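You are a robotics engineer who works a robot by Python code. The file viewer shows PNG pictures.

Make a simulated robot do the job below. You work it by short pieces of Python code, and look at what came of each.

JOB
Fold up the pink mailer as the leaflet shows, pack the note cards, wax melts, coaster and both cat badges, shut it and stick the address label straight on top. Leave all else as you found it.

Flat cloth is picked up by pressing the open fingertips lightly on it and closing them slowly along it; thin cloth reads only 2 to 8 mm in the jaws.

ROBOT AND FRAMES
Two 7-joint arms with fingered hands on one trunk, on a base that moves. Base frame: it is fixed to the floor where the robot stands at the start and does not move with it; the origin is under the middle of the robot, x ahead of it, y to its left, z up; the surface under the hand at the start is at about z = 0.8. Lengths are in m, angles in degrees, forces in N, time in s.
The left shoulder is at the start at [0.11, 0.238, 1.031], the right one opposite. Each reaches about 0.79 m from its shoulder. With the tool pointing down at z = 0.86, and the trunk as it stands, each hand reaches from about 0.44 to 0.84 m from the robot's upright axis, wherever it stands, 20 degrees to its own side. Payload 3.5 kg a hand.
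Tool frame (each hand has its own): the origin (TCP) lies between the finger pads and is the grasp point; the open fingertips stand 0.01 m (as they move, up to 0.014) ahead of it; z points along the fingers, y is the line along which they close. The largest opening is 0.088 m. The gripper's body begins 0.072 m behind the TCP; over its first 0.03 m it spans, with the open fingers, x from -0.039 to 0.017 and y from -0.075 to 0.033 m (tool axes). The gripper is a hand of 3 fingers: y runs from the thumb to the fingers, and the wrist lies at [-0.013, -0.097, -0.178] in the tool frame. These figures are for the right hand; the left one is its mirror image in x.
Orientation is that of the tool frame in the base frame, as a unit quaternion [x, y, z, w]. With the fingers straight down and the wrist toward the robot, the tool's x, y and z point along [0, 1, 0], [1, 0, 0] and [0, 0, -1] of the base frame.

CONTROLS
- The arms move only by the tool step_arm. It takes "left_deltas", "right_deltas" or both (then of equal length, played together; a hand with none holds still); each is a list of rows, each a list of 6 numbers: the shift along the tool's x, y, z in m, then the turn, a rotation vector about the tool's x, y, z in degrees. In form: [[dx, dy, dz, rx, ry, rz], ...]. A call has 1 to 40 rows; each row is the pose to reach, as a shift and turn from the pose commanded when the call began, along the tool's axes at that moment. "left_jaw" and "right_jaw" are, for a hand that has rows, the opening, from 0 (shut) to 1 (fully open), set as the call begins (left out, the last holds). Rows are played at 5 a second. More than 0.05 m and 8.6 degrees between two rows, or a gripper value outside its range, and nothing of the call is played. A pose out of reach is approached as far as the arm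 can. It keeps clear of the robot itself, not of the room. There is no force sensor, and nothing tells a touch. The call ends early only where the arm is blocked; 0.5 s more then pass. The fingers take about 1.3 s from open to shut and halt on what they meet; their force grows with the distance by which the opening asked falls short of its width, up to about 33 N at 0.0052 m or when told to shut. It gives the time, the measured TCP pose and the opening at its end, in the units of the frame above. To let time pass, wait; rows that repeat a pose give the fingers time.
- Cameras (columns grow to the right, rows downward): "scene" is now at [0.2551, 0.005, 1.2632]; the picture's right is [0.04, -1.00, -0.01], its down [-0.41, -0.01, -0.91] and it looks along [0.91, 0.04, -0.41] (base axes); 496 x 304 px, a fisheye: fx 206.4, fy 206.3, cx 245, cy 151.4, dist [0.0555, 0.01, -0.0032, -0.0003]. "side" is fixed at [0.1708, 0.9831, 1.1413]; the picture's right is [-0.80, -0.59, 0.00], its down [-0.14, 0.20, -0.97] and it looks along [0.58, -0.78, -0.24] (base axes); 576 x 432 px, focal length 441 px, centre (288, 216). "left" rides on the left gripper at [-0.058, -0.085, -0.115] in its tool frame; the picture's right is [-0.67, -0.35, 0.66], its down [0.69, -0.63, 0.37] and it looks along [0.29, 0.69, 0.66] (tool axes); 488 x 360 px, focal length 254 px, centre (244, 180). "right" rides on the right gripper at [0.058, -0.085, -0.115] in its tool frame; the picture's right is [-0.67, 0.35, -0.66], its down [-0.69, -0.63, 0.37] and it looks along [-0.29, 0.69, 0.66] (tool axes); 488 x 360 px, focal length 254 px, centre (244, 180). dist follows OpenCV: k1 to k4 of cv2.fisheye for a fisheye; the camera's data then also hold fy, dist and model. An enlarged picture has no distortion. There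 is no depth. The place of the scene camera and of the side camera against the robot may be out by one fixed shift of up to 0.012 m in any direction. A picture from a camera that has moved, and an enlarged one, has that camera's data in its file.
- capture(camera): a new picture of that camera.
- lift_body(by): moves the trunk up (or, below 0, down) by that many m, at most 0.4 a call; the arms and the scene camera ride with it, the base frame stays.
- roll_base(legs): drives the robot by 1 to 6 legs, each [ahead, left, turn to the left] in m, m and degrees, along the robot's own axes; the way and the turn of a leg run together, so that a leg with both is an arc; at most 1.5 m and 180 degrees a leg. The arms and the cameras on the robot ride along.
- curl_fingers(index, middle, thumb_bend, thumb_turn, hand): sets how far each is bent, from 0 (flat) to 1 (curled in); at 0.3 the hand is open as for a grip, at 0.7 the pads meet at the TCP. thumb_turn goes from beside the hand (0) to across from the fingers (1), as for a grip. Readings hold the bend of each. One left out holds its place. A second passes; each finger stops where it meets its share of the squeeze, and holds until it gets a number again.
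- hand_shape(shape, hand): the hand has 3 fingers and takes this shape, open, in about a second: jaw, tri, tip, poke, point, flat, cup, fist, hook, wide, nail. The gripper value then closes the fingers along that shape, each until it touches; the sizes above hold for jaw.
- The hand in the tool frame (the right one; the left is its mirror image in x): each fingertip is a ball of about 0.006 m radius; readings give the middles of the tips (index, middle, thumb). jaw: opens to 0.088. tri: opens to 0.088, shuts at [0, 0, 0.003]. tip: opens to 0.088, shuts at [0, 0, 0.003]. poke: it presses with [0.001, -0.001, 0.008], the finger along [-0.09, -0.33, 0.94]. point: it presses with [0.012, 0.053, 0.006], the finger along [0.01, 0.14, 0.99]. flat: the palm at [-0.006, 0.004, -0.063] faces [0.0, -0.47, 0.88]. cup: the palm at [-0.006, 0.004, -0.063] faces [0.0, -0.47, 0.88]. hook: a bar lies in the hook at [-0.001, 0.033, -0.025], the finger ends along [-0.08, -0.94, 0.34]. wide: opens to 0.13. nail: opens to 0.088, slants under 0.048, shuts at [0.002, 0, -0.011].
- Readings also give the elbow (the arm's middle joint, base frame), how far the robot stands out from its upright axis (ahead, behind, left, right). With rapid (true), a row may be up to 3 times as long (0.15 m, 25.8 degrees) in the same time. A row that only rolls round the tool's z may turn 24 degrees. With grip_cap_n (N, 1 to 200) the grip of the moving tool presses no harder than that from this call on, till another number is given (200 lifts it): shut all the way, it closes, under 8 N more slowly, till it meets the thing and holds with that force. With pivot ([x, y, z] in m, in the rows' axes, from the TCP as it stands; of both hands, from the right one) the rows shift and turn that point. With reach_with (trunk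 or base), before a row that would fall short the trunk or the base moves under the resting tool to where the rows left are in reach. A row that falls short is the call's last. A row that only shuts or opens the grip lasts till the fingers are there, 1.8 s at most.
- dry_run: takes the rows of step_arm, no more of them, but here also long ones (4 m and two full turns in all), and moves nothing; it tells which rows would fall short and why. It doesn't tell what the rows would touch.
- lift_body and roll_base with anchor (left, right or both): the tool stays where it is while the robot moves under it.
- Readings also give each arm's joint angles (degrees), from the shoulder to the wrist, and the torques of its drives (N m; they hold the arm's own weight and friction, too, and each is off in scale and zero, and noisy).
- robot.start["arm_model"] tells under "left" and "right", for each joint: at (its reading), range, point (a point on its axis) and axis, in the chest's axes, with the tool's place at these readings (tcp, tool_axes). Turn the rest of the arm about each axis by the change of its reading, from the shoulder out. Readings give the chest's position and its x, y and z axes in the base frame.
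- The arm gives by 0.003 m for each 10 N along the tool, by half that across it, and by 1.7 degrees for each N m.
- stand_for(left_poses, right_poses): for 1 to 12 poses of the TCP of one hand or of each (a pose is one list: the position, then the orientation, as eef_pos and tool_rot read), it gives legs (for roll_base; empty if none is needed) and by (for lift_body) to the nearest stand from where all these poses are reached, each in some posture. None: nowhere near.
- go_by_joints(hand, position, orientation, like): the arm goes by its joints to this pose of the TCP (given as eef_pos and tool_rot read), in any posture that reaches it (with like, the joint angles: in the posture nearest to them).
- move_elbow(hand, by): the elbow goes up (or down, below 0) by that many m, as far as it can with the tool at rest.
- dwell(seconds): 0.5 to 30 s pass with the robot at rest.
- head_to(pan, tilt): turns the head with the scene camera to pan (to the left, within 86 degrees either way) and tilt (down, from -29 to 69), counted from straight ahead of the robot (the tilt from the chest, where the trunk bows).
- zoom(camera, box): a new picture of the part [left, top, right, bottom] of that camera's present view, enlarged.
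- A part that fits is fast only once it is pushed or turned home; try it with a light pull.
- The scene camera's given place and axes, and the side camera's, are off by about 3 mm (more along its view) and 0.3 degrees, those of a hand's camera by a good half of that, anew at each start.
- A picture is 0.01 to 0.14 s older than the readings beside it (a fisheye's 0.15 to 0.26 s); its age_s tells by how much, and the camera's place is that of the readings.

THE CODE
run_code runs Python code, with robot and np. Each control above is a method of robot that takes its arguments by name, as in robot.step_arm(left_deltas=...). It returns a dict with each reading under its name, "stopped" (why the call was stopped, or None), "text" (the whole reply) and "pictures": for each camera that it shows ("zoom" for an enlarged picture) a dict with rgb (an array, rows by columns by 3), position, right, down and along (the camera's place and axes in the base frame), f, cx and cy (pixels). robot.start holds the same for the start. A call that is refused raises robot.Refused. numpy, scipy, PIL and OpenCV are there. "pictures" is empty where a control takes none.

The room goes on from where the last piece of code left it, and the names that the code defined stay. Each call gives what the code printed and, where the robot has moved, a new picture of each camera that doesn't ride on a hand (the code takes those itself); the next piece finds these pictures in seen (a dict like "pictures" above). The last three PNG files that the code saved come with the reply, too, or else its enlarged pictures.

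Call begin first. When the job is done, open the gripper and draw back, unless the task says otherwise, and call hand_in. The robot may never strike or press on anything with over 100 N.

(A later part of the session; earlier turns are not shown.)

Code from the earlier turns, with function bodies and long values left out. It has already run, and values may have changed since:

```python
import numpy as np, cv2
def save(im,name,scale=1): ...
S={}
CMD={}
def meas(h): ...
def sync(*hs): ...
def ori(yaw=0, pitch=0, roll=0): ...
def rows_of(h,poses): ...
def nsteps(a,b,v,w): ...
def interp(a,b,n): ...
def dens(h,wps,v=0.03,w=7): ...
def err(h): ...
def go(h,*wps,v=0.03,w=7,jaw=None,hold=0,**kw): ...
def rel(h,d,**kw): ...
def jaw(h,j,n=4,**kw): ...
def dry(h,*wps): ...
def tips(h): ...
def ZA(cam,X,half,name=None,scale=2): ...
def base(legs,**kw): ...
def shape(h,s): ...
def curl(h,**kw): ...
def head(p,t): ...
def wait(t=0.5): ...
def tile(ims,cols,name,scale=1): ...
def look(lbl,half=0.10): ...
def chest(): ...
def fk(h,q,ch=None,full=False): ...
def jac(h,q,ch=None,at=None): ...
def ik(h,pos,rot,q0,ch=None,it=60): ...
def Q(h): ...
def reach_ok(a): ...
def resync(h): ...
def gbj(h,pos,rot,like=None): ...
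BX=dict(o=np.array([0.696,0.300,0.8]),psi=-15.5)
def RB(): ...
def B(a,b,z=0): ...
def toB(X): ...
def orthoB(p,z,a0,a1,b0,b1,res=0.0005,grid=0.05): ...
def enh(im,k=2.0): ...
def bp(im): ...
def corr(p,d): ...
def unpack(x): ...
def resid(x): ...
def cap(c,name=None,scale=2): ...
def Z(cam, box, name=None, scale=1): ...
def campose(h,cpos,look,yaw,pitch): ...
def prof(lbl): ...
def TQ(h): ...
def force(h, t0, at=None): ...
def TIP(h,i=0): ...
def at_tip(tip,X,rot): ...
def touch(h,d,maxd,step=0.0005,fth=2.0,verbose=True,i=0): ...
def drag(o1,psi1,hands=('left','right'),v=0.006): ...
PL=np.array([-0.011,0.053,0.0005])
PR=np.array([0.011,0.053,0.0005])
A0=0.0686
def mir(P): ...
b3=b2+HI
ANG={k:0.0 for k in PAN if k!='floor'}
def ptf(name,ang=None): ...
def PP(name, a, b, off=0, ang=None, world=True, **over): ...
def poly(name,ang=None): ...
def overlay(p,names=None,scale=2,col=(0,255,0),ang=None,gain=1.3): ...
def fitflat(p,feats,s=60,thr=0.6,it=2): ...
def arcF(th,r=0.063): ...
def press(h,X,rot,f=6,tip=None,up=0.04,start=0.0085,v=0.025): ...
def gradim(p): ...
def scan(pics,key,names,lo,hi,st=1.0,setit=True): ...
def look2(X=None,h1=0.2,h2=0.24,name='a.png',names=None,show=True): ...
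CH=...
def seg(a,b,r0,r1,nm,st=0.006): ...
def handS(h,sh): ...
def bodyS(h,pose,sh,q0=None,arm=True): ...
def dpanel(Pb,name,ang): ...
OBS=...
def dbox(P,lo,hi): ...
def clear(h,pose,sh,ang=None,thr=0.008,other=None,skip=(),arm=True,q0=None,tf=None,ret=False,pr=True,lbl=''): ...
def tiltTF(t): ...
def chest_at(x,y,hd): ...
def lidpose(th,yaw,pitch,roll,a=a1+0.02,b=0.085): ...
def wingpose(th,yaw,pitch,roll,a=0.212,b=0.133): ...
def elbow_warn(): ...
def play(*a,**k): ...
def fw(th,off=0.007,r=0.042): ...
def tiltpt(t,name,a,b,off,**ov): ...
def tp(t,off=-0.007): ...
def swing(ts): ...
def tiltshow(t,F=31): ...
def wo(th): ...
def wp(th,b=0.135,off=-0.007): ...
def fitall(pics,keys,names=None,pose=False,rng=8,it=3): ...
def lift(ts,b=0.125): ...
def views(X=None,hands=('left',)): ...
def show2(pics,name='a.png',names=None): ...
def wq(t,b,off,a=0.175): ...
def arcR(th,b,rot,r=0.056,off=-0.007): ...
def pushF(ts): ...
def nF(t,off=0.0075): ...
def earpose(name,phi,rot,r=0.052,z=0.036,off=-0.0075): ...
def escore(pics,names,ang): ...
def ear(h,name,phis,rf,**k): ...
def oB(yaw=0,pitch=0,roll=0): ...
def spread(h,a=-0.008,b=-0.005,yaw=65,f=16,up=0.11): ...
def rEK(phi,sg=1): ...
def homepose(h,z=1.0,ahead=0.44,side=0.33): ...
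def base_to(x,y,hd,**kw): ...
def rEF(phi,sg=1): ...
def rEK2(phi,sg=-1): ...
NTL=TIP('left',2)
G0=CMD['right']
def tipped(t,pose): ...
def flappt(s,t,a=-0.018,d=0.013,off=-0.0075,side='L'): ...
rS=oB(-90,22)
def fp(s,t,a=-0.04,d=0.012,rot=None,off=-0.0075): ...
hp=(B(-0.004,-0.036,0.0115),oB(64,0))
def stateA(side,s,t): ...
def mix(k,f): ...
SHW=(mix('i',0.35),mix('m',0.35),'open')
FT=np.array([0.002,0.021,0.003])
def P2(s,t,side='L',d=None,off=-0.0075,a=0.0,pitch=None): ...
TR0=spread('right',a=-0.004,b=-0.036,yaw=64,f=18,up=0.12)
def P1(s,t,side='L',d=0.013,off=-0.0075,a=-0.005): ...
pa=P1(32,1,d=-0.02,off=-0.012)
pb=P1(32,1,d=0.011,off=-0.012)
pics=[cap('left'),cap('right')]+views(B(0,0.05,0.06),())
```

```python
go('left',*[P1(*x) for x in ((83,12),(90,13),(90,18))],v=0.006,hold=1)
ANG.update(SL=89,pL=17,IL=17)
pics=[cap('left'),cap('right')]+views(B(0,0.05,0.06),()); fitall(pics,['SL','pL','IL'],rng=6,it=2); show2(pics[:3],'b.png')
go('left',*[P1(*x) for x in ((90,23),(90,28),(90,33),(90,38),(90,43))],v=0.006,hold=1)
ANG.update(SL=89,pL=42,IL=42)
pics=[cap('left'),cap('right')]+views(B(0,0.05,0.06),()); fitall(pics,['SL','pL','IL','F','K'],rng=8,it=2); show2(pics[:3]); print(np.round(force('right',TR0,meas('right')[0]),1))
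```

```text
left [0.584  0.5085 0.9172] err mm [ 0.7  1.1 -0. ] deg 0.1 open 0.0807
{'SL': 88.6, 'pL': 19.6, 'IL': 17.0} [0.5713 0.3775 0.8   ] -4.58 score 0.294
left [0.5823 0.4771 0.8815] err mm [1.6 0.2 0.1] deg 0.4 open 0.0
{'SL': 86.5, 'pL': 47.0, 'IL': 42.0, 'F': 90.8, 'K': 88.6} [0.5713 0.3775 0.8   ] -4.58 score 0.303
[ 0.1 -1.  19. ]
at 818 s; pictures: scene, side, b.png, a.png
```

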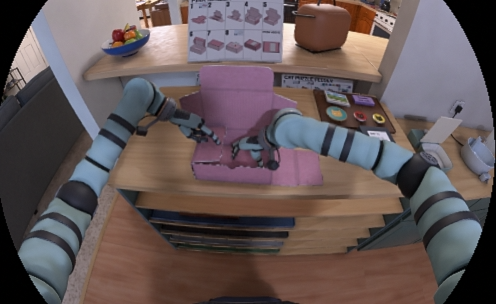

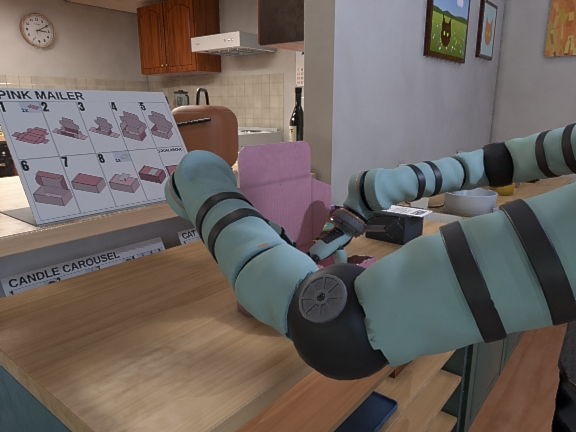

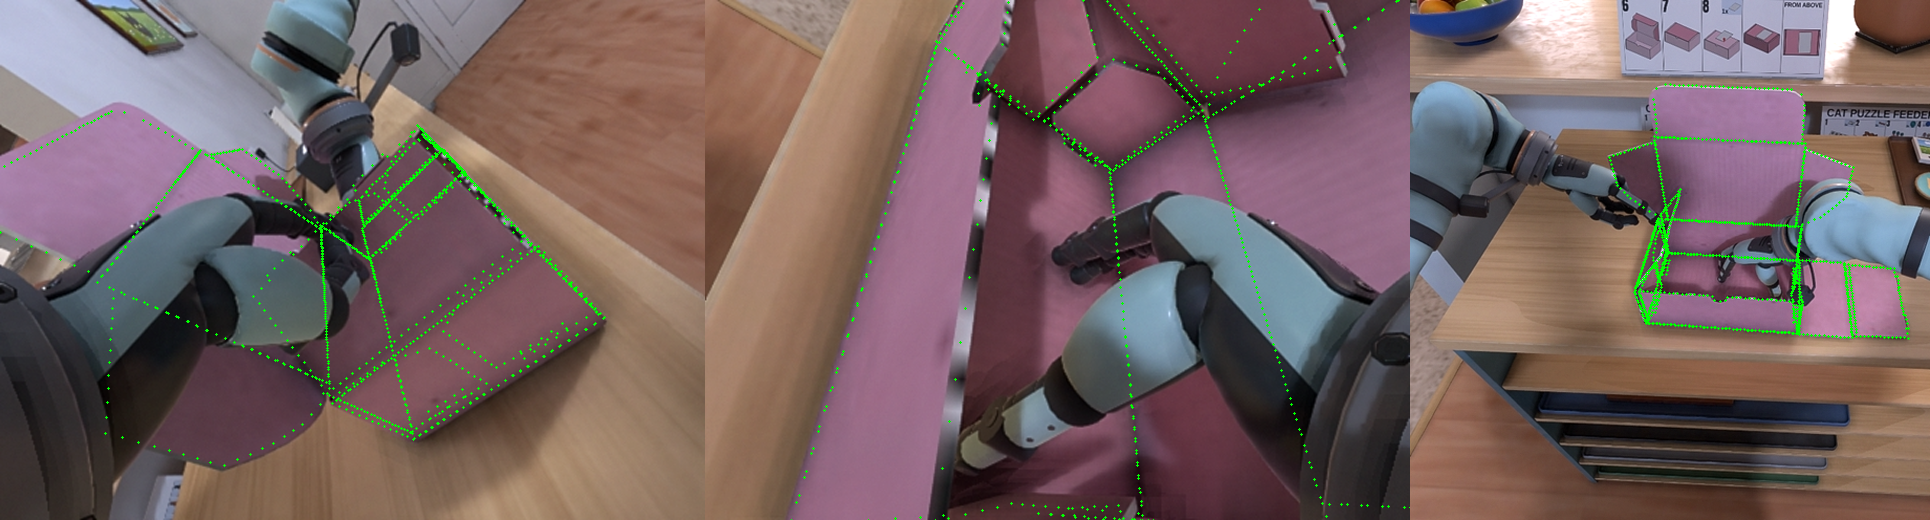

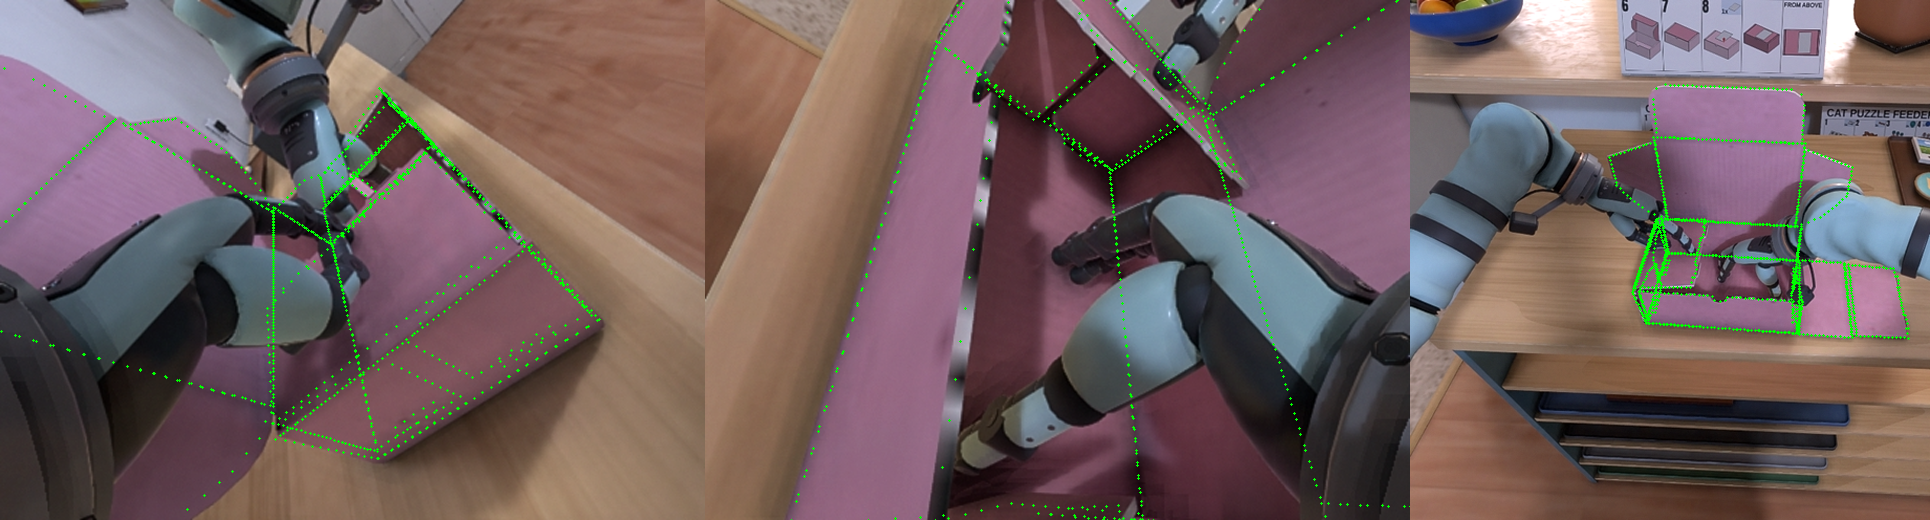

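```python
go('left',*[P1(*x) for x in ((90,35),(88,26),(82,18),(72,14),(62,11),(54,8),(48,6))],v=0.01,quiet=True)
go('left',(CMD['left'][0]+RB().apply([0,0.03,0.0]),None),(B(0.0,0.26,0.17),oB(-86,15)),quiet=True)
shape('left','jaw'); jaw('left',1,quiet=True); curl('left',index=0.55,middle=0.55,thumb_bend=0.3,thumb_turn=1.0); wait(1); print(S['left_fingertips'])
ANG.update(SL=60,pL=15,IL=15)
pics=[cap('left'),cap('right')]+views(B(0,0.05,0.06),()); fitall(pics,['SL','pL','IL'],names=['SL','pL','IL'],rng=12,it=4); show2(pics[:3])
```

```text
[[-0.0066, 0.034, 0.0057], [0.0089, 0.0215, 0.0032], [0.0, -0.0501, 0.0005]]
{'SL': 66.0, 'pL': 24.3, 'IL': 15.0} [0.5713 0.3775 0.8   ] -4.58 score 0.370
at 827 s; pictures: scene, side, a.png
```

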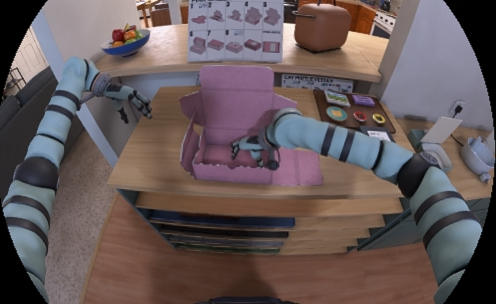

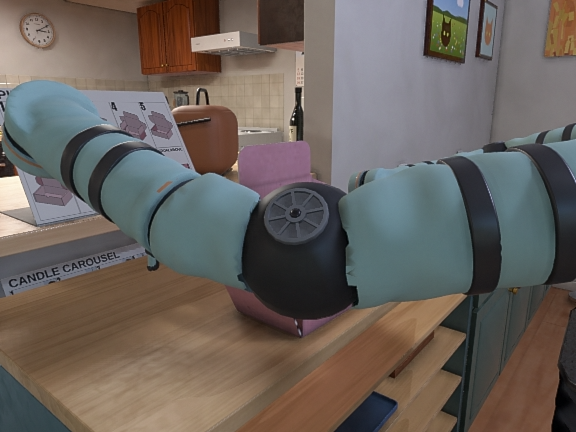

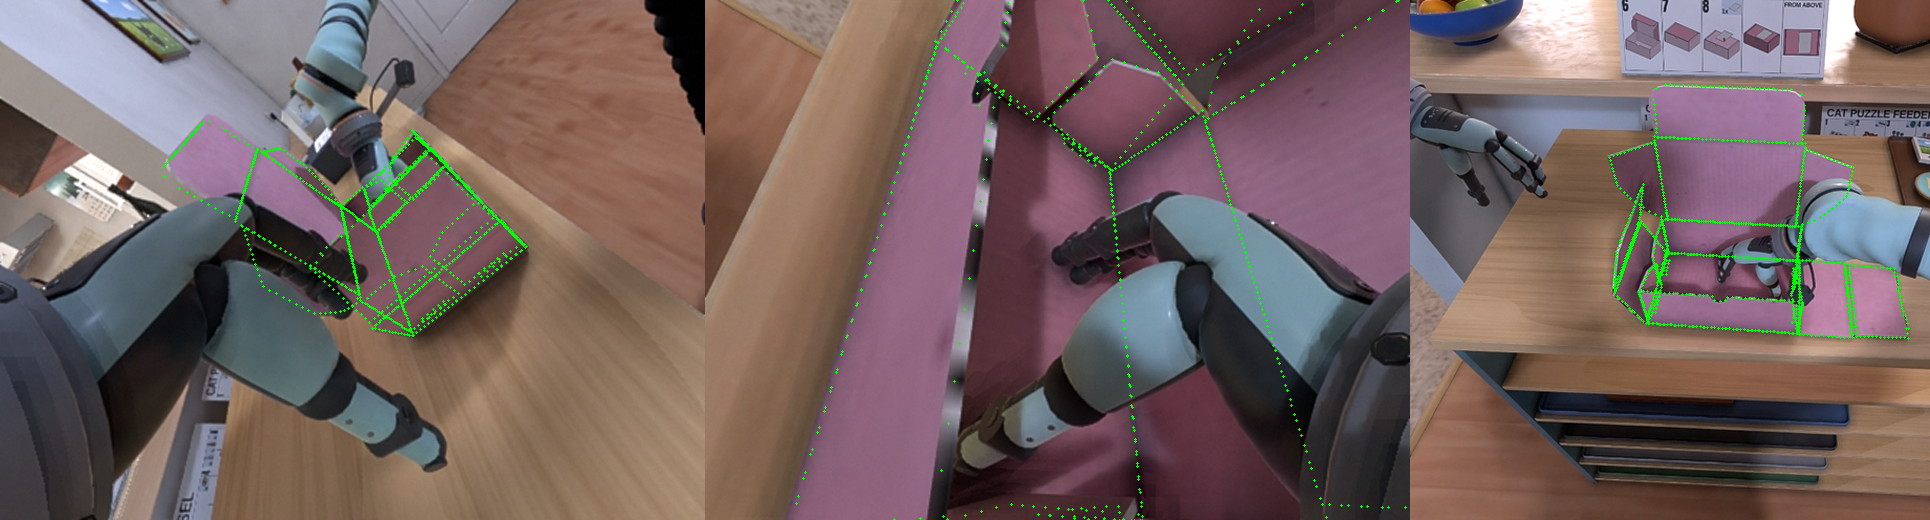

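```python
wait(1); print(S['left_fingertips'],S['left_bend'])
if TIP('left',0)[1]>0.027:
    curl('left',index=0.59); wait(1); print(S['left_fingertips'],S['left_bend'])
FT=(TIP('left',0)+TIP('left',1))/2*[-1,1,1]; FT=np.array([-FT[0],FT[1],FT[2]]); print(FT)
def P2(s,t,side='L',d=None,off=-0.0075,a=0.0,pitch=None):
    sg=1 if side=='L' else -1; A=s+2*t
    d=np.interp(A,[60,150,200,270],[0.012,0.014,0.018,0.024]) if d is None else d
    pitch=np.interp(A,[60,110,150,180,230,270],[40,28,12,0,-5,-5]) if pitch is None else pitch
    return at_tip(FT,flappt(s,t,a,d,off,side),oB(-sg*87,pitch))
go('left',P2(66,19,off=-0.03),P2(66,19,off=-0.012),v=0.015)
go('left',*[P2(*x) for x in ((72,20),(80,22),(88,25),(89,32),(89,39),(89,46),(89,52))],v=0.006,hold=1)
ANG.update(SL=88,pL=52,IL=50)
pics=[cap('left'),cap('right')]+views(B(0,0.05,0.06),()); fitall(pics,['SL','pL','IL'],rng=6,it=2); show2(pics[:3])
```

```text
[[-0.0066, 0.034, 0.0057], [0.0089, 0.0215, 0.0032], [0.0, -0.0501, 0.0005]] [0.4, 0.55, 0.33, 0.97]
[[-0.0051, 0.0174, 0.0028], [0.0089, 0.0215, 0.0032], [0.0, -0.0501, 0.0005]] [0.59, 0.55, 0.34, 0.97]
[0.0019  0.01945 0.003  ]
left [0.5818 0.5316 0.9252] err mm [ 1.  -0.2 -1.1] deg 0.3 open 0.0533
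left [0.5741 0.446  0.8776] err mm [ 0.1 -1.7  1. ] deg 0.2 open 0.0529
{'SL': 88.4, 'pL': 52.0, 'IL': 50.0} [0.5713 0.3775 0.8   ] -4.58 score 0.284
at 838 s; pictures: scene, side, a.png
```

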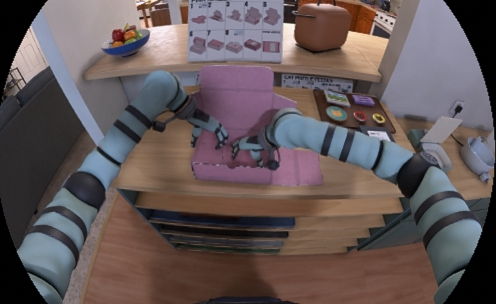

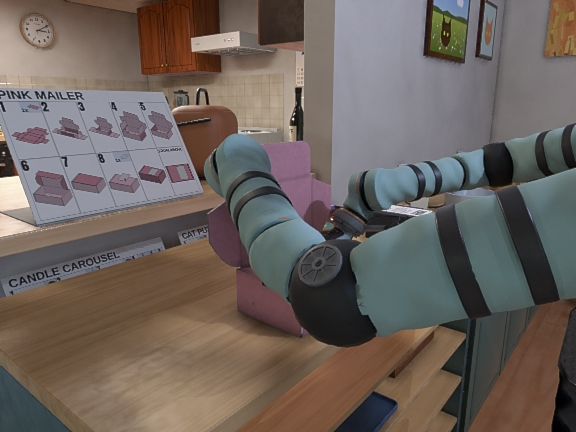

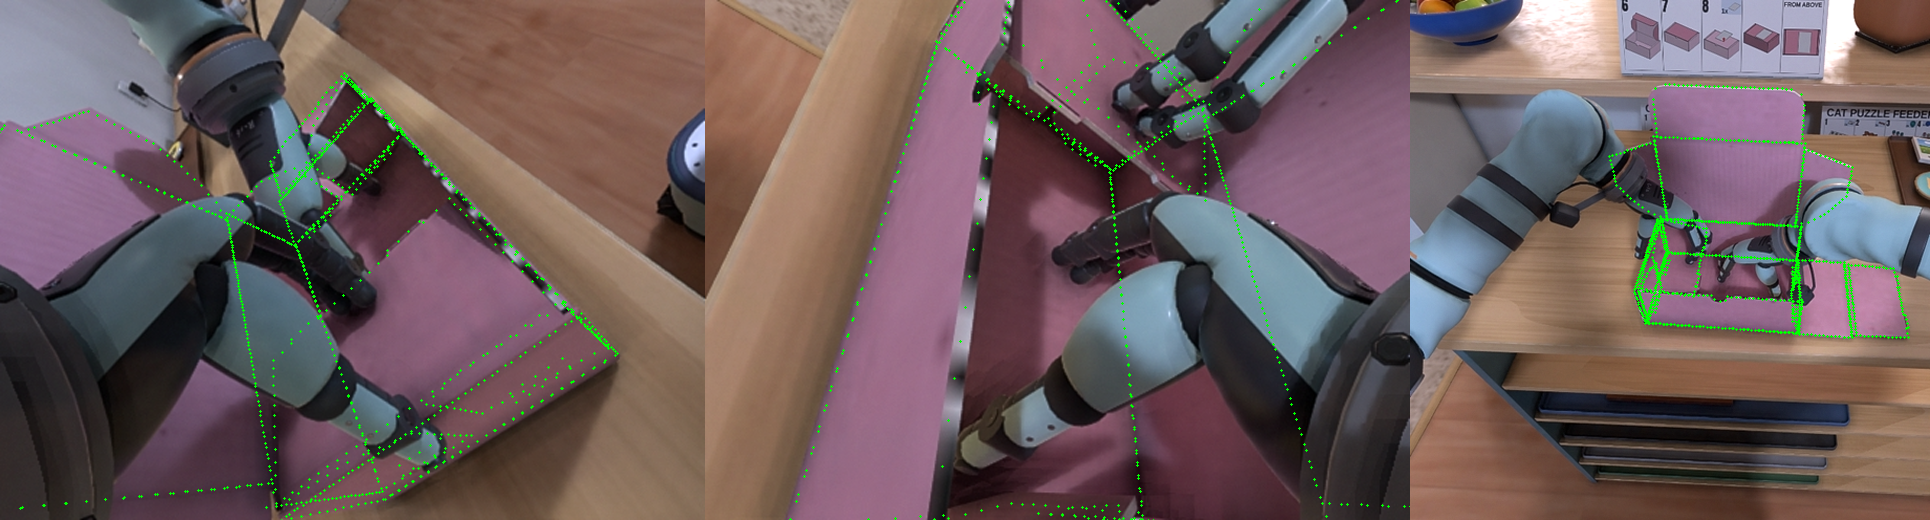

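```python
T0=TQ('left')
def roll(h,ts,side='L',**k):
    go(h,*[P2(89.5,t,side,**k) for t in ts],v=0.004,hold=1,quiet=True)
    print(ts[-1],np.round(RB().inv().apply(force(h,T0)),1),[np.round(toB(t)*1000) for t in tips(h)])
roll('left',[56,60]); roll('left',[64,68]); roll('left',[72,76,78])
ANG.update(SL=88,pL=78,IL=76)
pics=[cap('left'),cap('right')]+views(B(0,0.05,0.06),()); fitall(pics,['SL','pL','IL'],rng=6,it=2)
pz=ZA('right',B(0,0.09,0.03),0.09); show2([pics[0],pz,pics[2]])
```

```text
60 [-1.2 -0.3 -0.2] [array([-5., 56., 57.]), array([ 8., 52., 58.]), array([ -4., 123.,  64.])]
68 [-1.3 -1.   0.5] [array([-7., 62., 45.]), array([ 7., 59., 44.]), array([ -6., 129.,  52.])]
78 [ 1.2 -1.4 -0.9] [array([-8., 75., 35.]), array([ 8., 72., 34.]), array([ -5., 144.,  42.])]
{'SL': 88.0, 'pL': 78.0, 'IL': 76.0} [0.5713 0.3775 0.8   ] -4.58 score 0.284
at 843 s; pictures: scene, side, a.png
```

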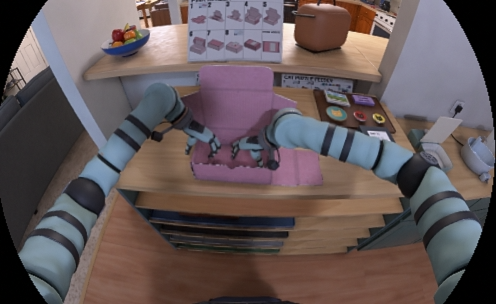

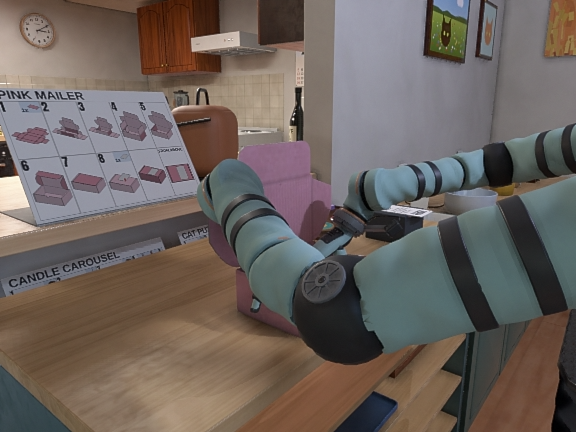

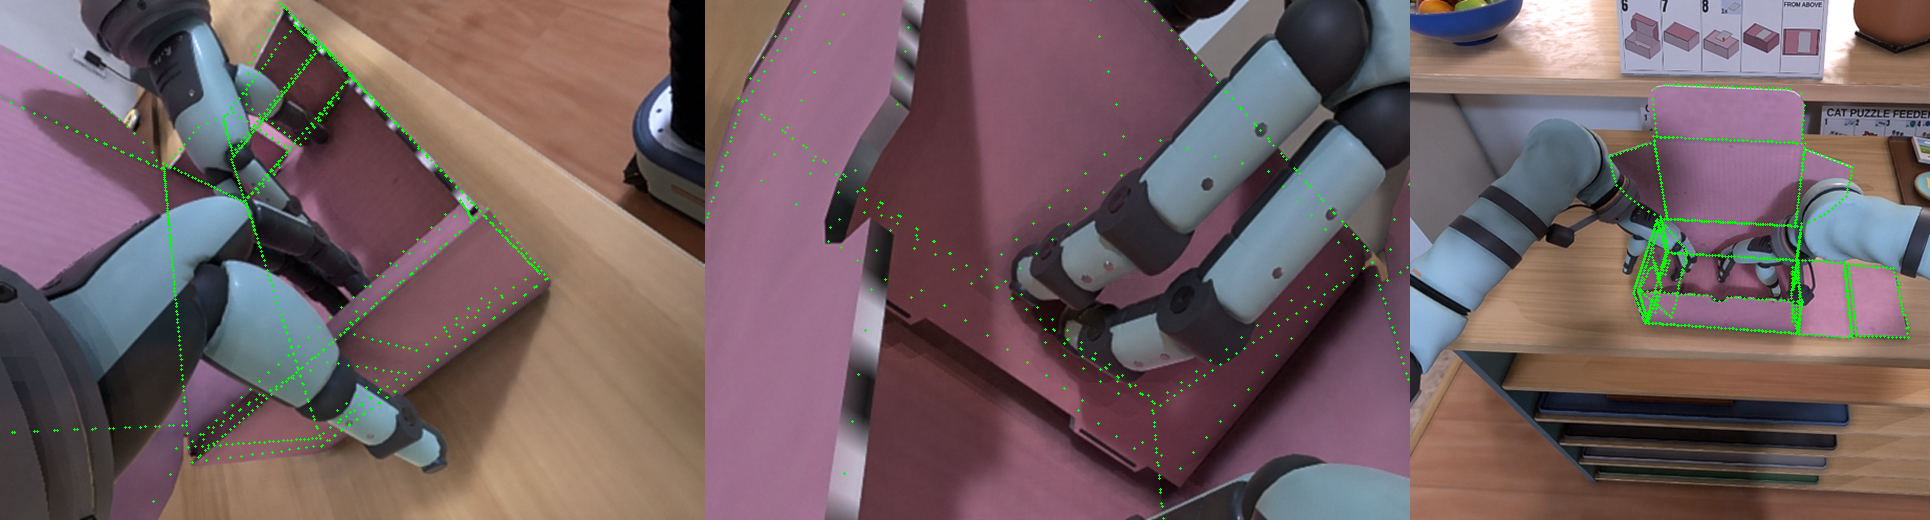

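```python
for t in (81,83,85,87,89,90.5): roll('left',[t])
ANG.update(SL=89,pL=89,IL=89)
pz=ZA('right',B(0,0.1,0.02),0.08); pl=cap('left'); psn=ZA('scene',B(0,0.08,0.04),0.12)
show2([pl,pz,psn],names=['floor'])
```

```text
81 [ 0.3 -1.2 -0.5] [array([-10.,  74.,  32.]), array([ 9., 76., 31.]), array([ -4., 147.,  40.])]
83 [-0.7 -2.7 -1.6] [array([-6., 85., 29.]), array([ 8., 80., 28.]), array([ -4., 151.,  37.])]
85 [-4.4 -4.8  1.1] [array([-2., 86., 27.]), array([ 7., 81., 28.]), array([ -5., 153.,  37.])]
87 [-3.6 -6.   2.7] [array([-7., 86., 27.]), array([ 8., 84., 29.]), array([ -5., 155.,  38.])]
89 [ 0.2 -3.8  2. ] [array([-10.,  88.,  28.]), array([10., 85., 25.]), array([ -3., 160.,  36.])]
90.5 [-0.  -3.3  0.7] [array([-10.,  93.,  27.]), array([ 9., 91., 25.]), array([ -4., 162.,  35.])]
at 849 s; pictures: scene, side, a.png
```

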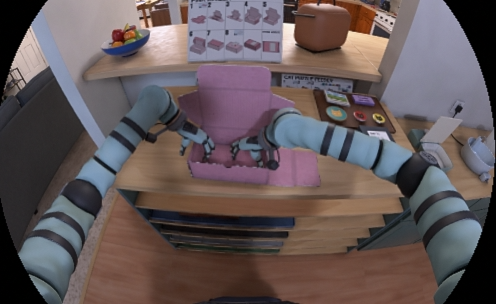

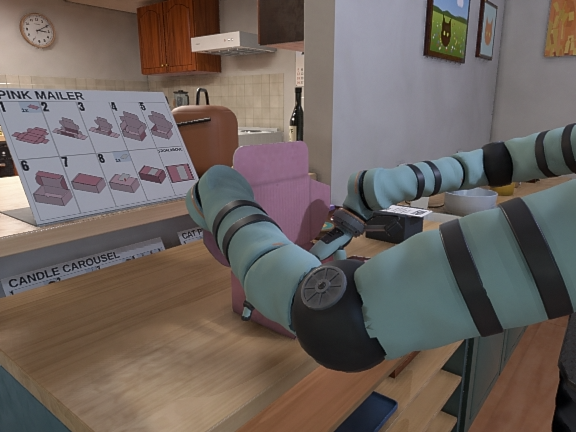

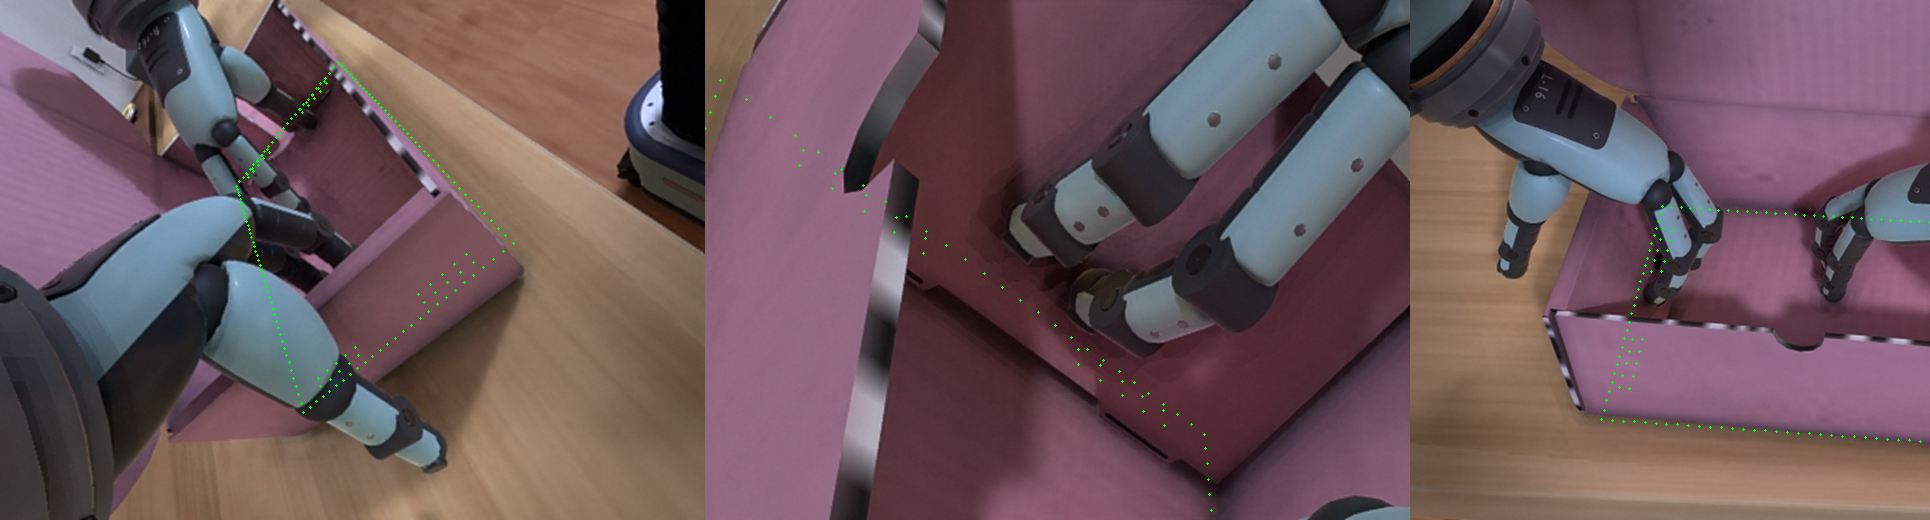

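```python
jaw('left',0.0,n=6); wait(1); print(S['left_opening'],S['left_fingertips'],[np.round(toB(t)*1000) for t in tips('left')])
pz=ZA('right',B(0,0.11,0.02),0.08); pl=cap('left'); psn=ZA('scene',B(0,0.08,0.04),0.12)
show2([pl,pz,psn],names=['floor'])
```

```text
left [0.5791 0.4948 0.83  ] err mm [ 1.5  2.8 -1.5] deg 0.2 open 0.0141
0.0126 [[-0.0063, 0.0098, 0.001], [0.0087, 0.0115, 0.0014], [0.0007, -0.0051, -0.0004]] [array([ -7., 107.,  28.]), array([  8., 106.,  28.]), array([ -1., 122.,  31.])]
at 853 s; pictures: scene, side, a.png
```

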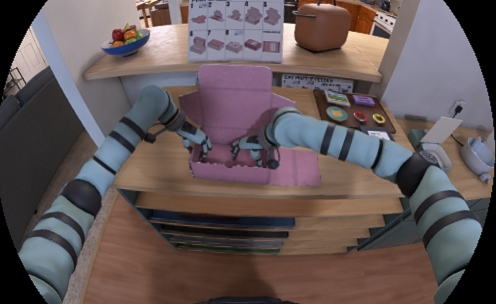

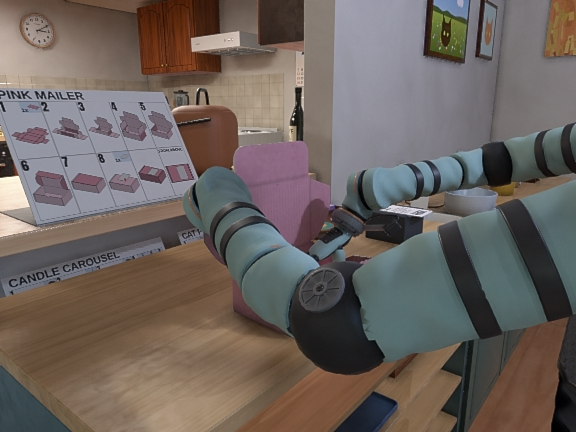

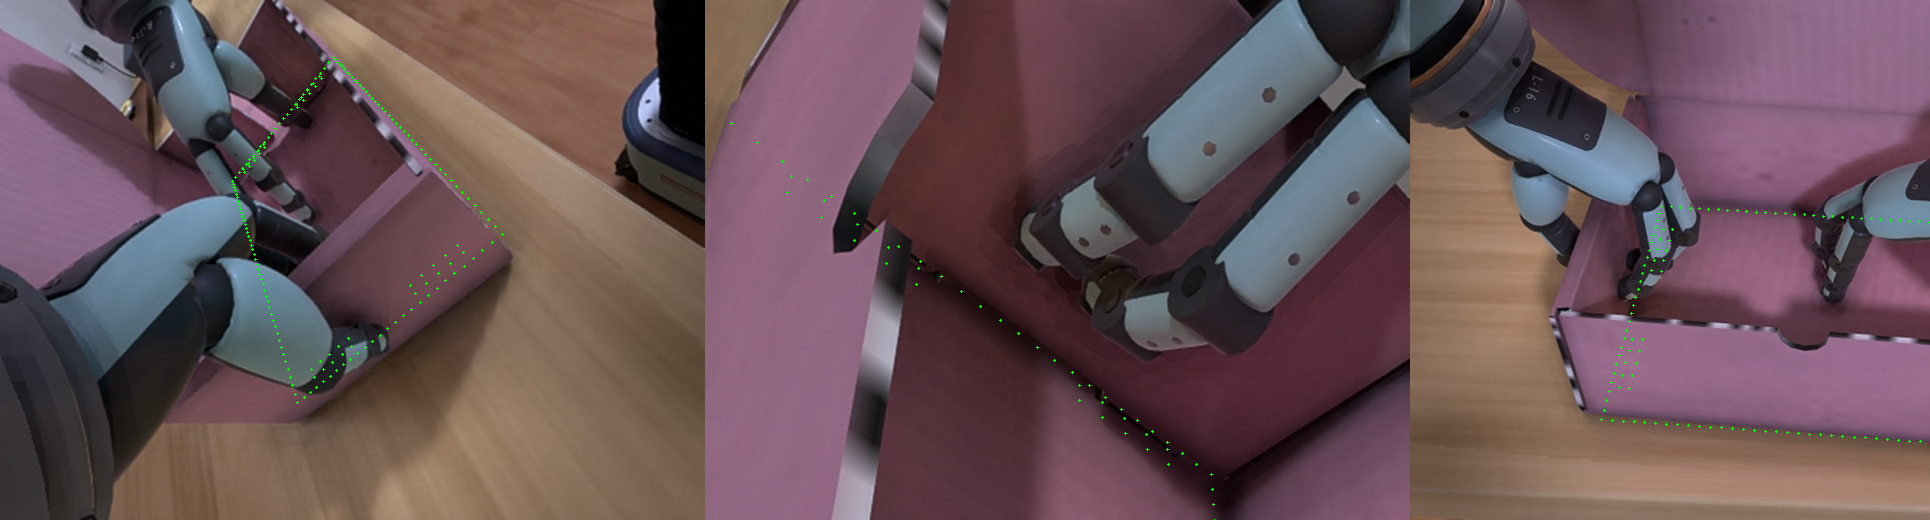

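```python
pz1=ZA('right',B(0.03,0.11,0.005),0.035)
jaw('left',0.35,n=5); wait(0.5)
pz2=ZA('right',B(0.03,0.11,0.005),0.035); pz3=ZA('right',B(0,0.11,0.02),0.08)
save(np.hstack([np.clip(p['rgb']*1.9,0,255).astype(np.uint8) for p in (pz1,pz2,pz3)]),'a.png',1.3)
```

```text
left [0.5783 0.4916 0.8297] err mm [ 0.7 -0.4 -1.8] deg 0.2 open 0.03
at 856 s; pictures: scene, side, a.png
```

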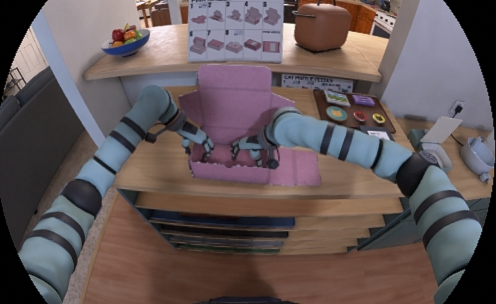

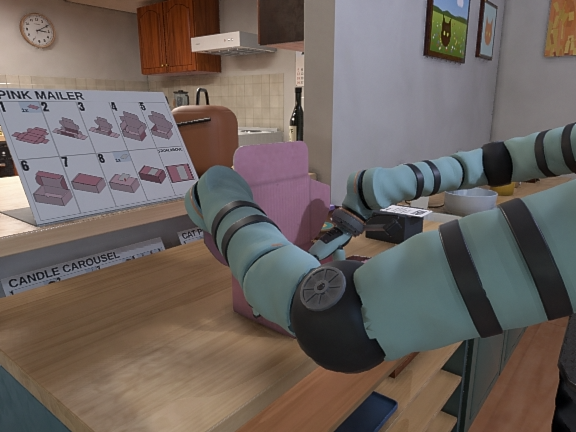

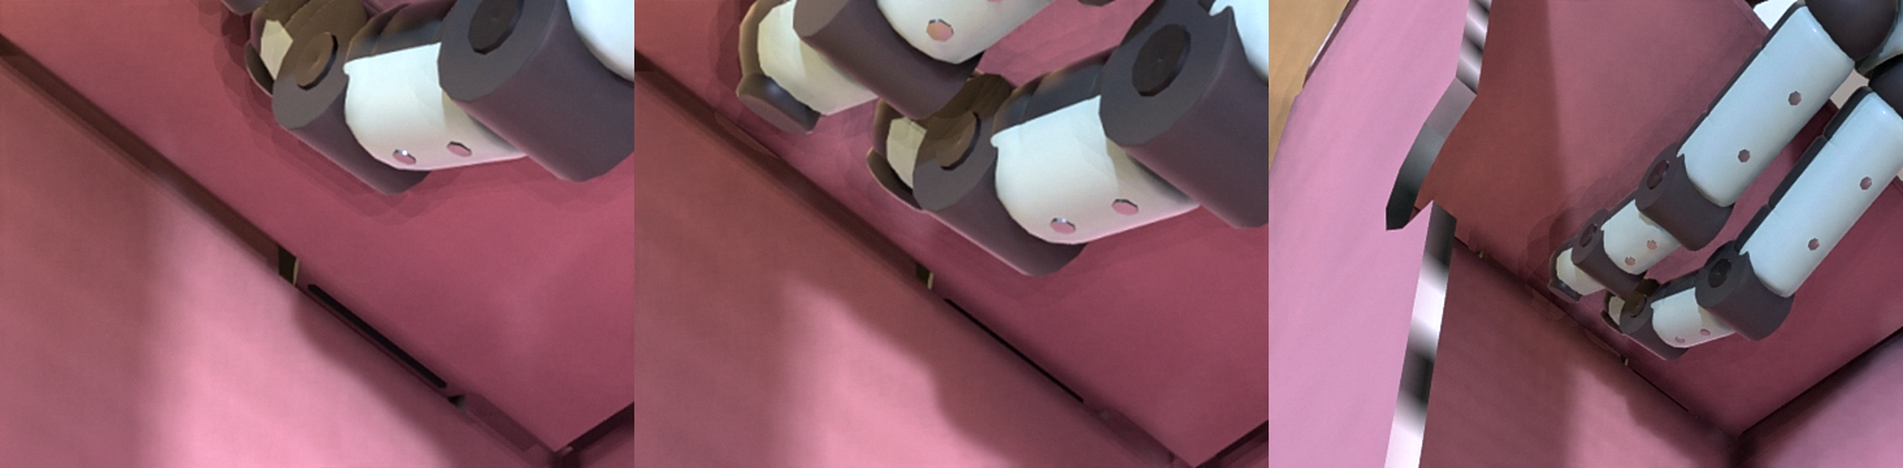

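```python
jaw('left',0.6,n=3,quiet=True); rel('left',[0,0,0.085],v=0.015,quiet=True)
pz3=ZA('right',B(0,0.11,0.03),0.085)
rel('right',[0,0,0.02],v=0.006,quiet=True); rel('right',[0,0,0.09],quiet=True); go('right',(B(-0.04,-0.14,0.14),oB(55,0)),quiet=True)
ANG.update(SL=90,pL=90,IL=90); BX['o']=B(0,0.008)
pics=[cap('left'),cap('right')]+views(B(0,0.0,0.06),()); fitall(pics,['SL','F','K','lid','eFR','eKR','wR'],rng=5,it=3,pose=True)
pz3['rgb']=np.clip(pz3['rgb']*1.4,0,255).astype(np.uint8); show2([pz3,pics[0],pics[2]])
```

```text
{'SL': 89.5, 'F': 93.4, 'K': 88.3, 'lid': -1.8, 'eFR': 93.3, 'eKR': 95.7, 'wR': 3.4} [0.5743 0.387  0.8   ] -5.42 score 0.369
at 863 s; pictures: scene, side, a.png
```

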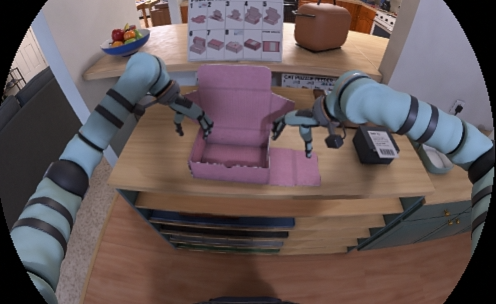

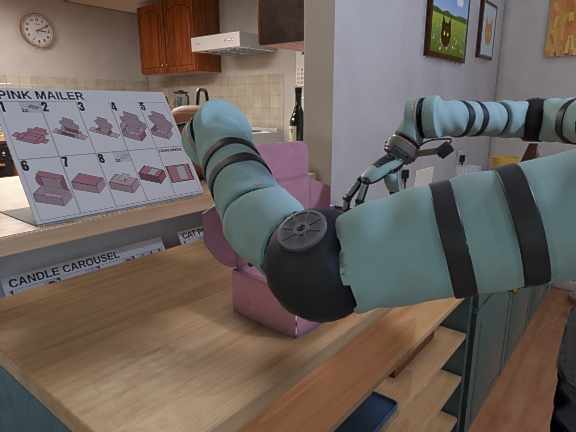

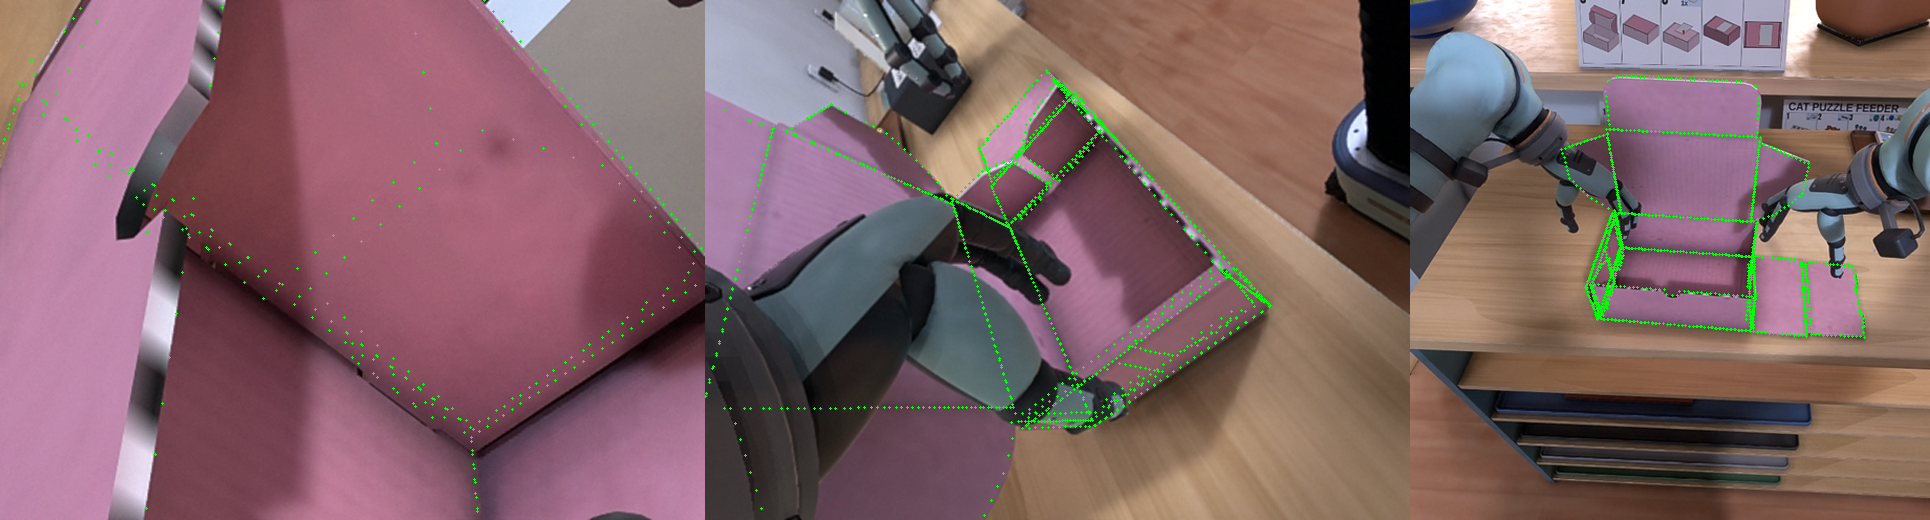

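```python
OBS['disp']=((0.53,-0.17,0.8),(0.69,-0.03,0.868))
ANG['F']=91.5
go('right',(B(-0.04,-0.24,0.15),oB(70,15)),quiet=True)
shape('right','nail'); jaw('right',0.5,quiet=True,grip_cap_n=200); curl('right',index=0.05,middle=0.05); wait(1.5); NTR=TIP('right',2); print(S['right_fingertips'])
gp=PP('F',-A0-0.051,0.028,0); rG=oB(0,0)
go('left',(B(-0.06,0.10,0.15),oB(-40,0)),(gp+[0,0,0.08],rG),jaw=0.4,quiet=True); go('left',(gp,rG),v=0.015)
rS=oB(88,22)
ps=at_tip(NTR,B(-0.016,-(b3-0.007),0.0155),rS); p0_=at_tip(NTR,B(-0.016,-0.29,0.0155),rS)
clear('right',ps,'thumbF',tf=tiltTF(18),thr=0.04); clear('right',p0_,'thumbF',thr=0.04); dry('right',p0_,ps)
```

```text
[[0.0095, 0.0764, -0.0159], [-0.0087, 0.078, -0.0085], [0.0, -0.028, -0.0109]]
left [0.5114 0.4199 0.8503] err mm [ 1.4 -1.3 -2. ] deg 0.3 open 0.0337
 right  {'eFR': ('mtip', 38), 'SR': ('itip', 20), 'pR': ('i2', 28), 'IR': ('t2', 2), 'table': ('t2', 3), 'disp': ('wrist', 40)}
 right  {'IR': ('ttip', 27), 'table': ('t2', 3), 'disp': ('wrist', 23)}
every row is in reach
right fingertips at the last pose, as now bent (base frame): [[0.54, 0.233, 0.859], [0.559, 0.239, 0.857], [0.536, 0.138, 0.815]]
at 876 s; pictures: scene, side
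```

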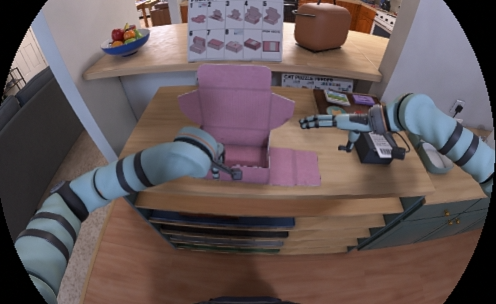

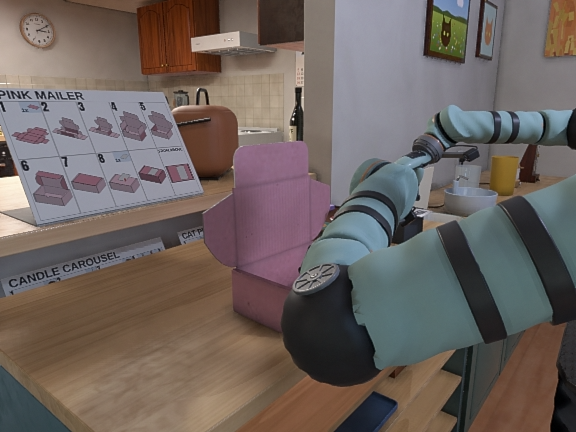

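```python
jaw('left',0.0,n=3,grip_cap_n=18,quiet=True); wait(0.5)
rel('left',[0,0,0.002],quiet=True); drag([0.57,0.40,0.8],0,hands=('left',),v=0.006); rel('left',[0,0,-0.002],quiet=True)
pics=[cap('left'),cap('right')]+views(B(0,0,0.05),()); fitall(pics,['F','K'],rng=4,pose=True,it=3)
G0=CMD['left']; rS=oB(88,22)
go('right',at_tip(NTR,B(-0.016,-0.30,0.07),rS),at_tip(NTR,B(-0.016,-0.285,0.0155),rS),v=0.02); print(S['right_elbow'])
go('left',*[tipped(t,G0) for t in (3,6,9,12,15,18)],v=0.006,hold=1)
p0=cap('right')
go('right',at_tip(NTR,B(-0.016,-(b3-0.007),0.0155),rS),v=0.006,hold=1)
p1=cap('right'); p2=ZA('scene',B(0,-0.15,0.03),0.16)
save(np.hstack([cv2.resize(p0['rgb'],None,fx=1.4,fy=1.4)[:496],cv2.resize(p1['rgb'],None,fx=1.4,fy=1.4)[:496],p2['rgb']]),'a.png')
```

```text
left [0.5045 0.428  0.8538] err mm [ 1.8 -0.  -0.5] deg 0.4 open 0.0003
{'F': 90.5, 'K': 89.2} [0.5697 0.3942 0.8   ] -4.58 score 0.333
right [0.536  0.1417 0.8151] err mm [ 1.6  0.5 -0.8] deg 0.3 open 0.0902
[0.2547, -0.1053, 0.988]
left [0.527  0.4261 0.8934] err mm [ 1.4 -0.1  0.7] deg 0.3 open 0.0003
right [0.5378 0.1742 0.8154] err mm [ 0.7 -0.3 -0.5] deg 0.2 open 0.0902
at 887 s; pictures: scene, side, a.png
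```

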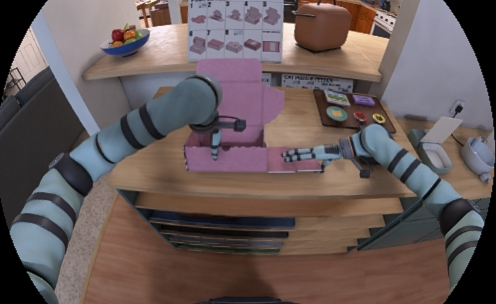

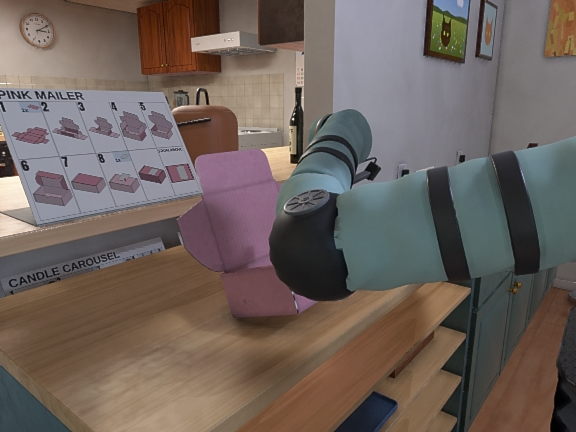

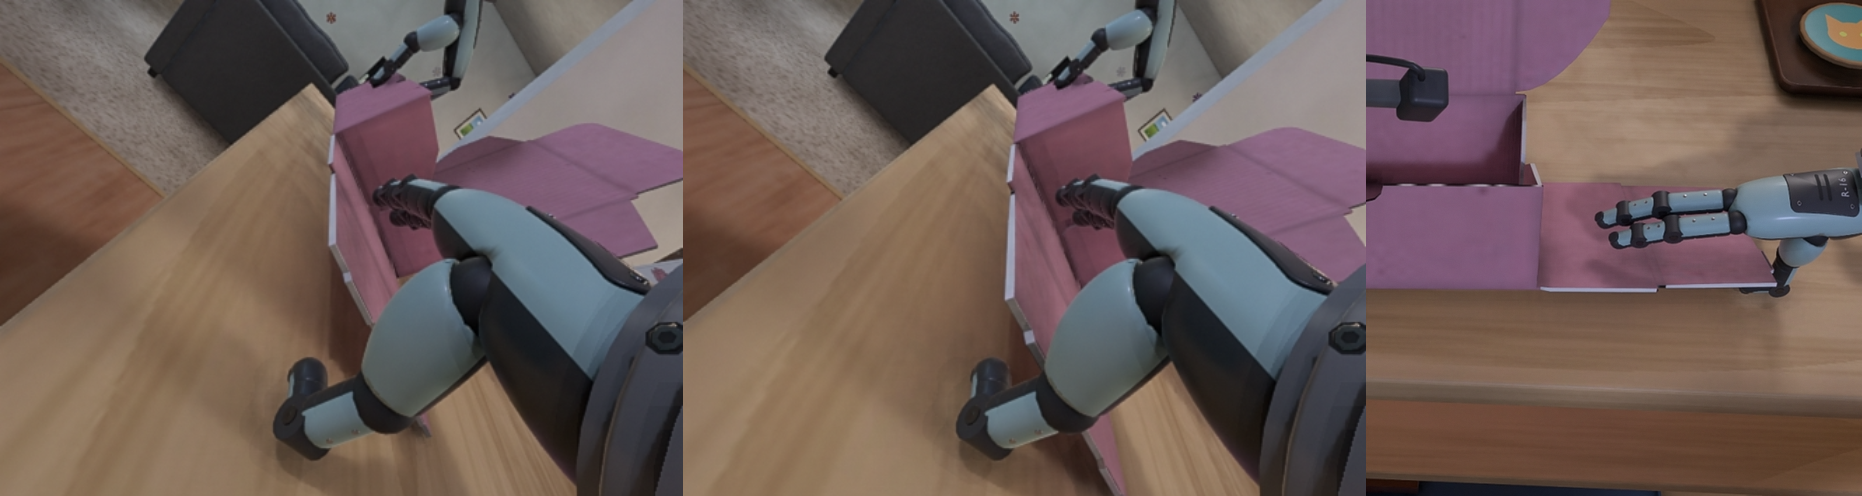

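```python
rel('right',[0.008,0,0],quiet=True)
go('left',*[tipped(t,G0) for t in (15,12,9,6,3,1)],v=0.006,hold=1,quiet=True)
ok,TL0=touch('left',[0,0,-1],0.012,fth=7,step=0.001,verbose=False); print(ok,CMD['left'][0]-G0[0])
ANG.update(SR=7,pR=3,IR=3); BX['psi']=0.5
pics=[cap('right'),cap('left')]+views(B(0,-0.08,0.05),()); fitall(pics,['F','K','SR','pR','IR'],rng=5,pose=True,it=4); show2([pics[0],pics[2]]); print(toB(tips('right')[2]))
```

```text
True [ 9.31513689e-04 -7.46750978e-05 -5.58171614e-03]
{'F': 91.2, 'K': 88.2, 'SR': 4.5, 'pR': 3.6, 'IR': 2.5} [0.5697 0.3983 0.8   ] -0.13 score 0.321
[-0.02730518 -0.25363295  0.01512543]
at 895 s; pictures: scene, side, a.png
```

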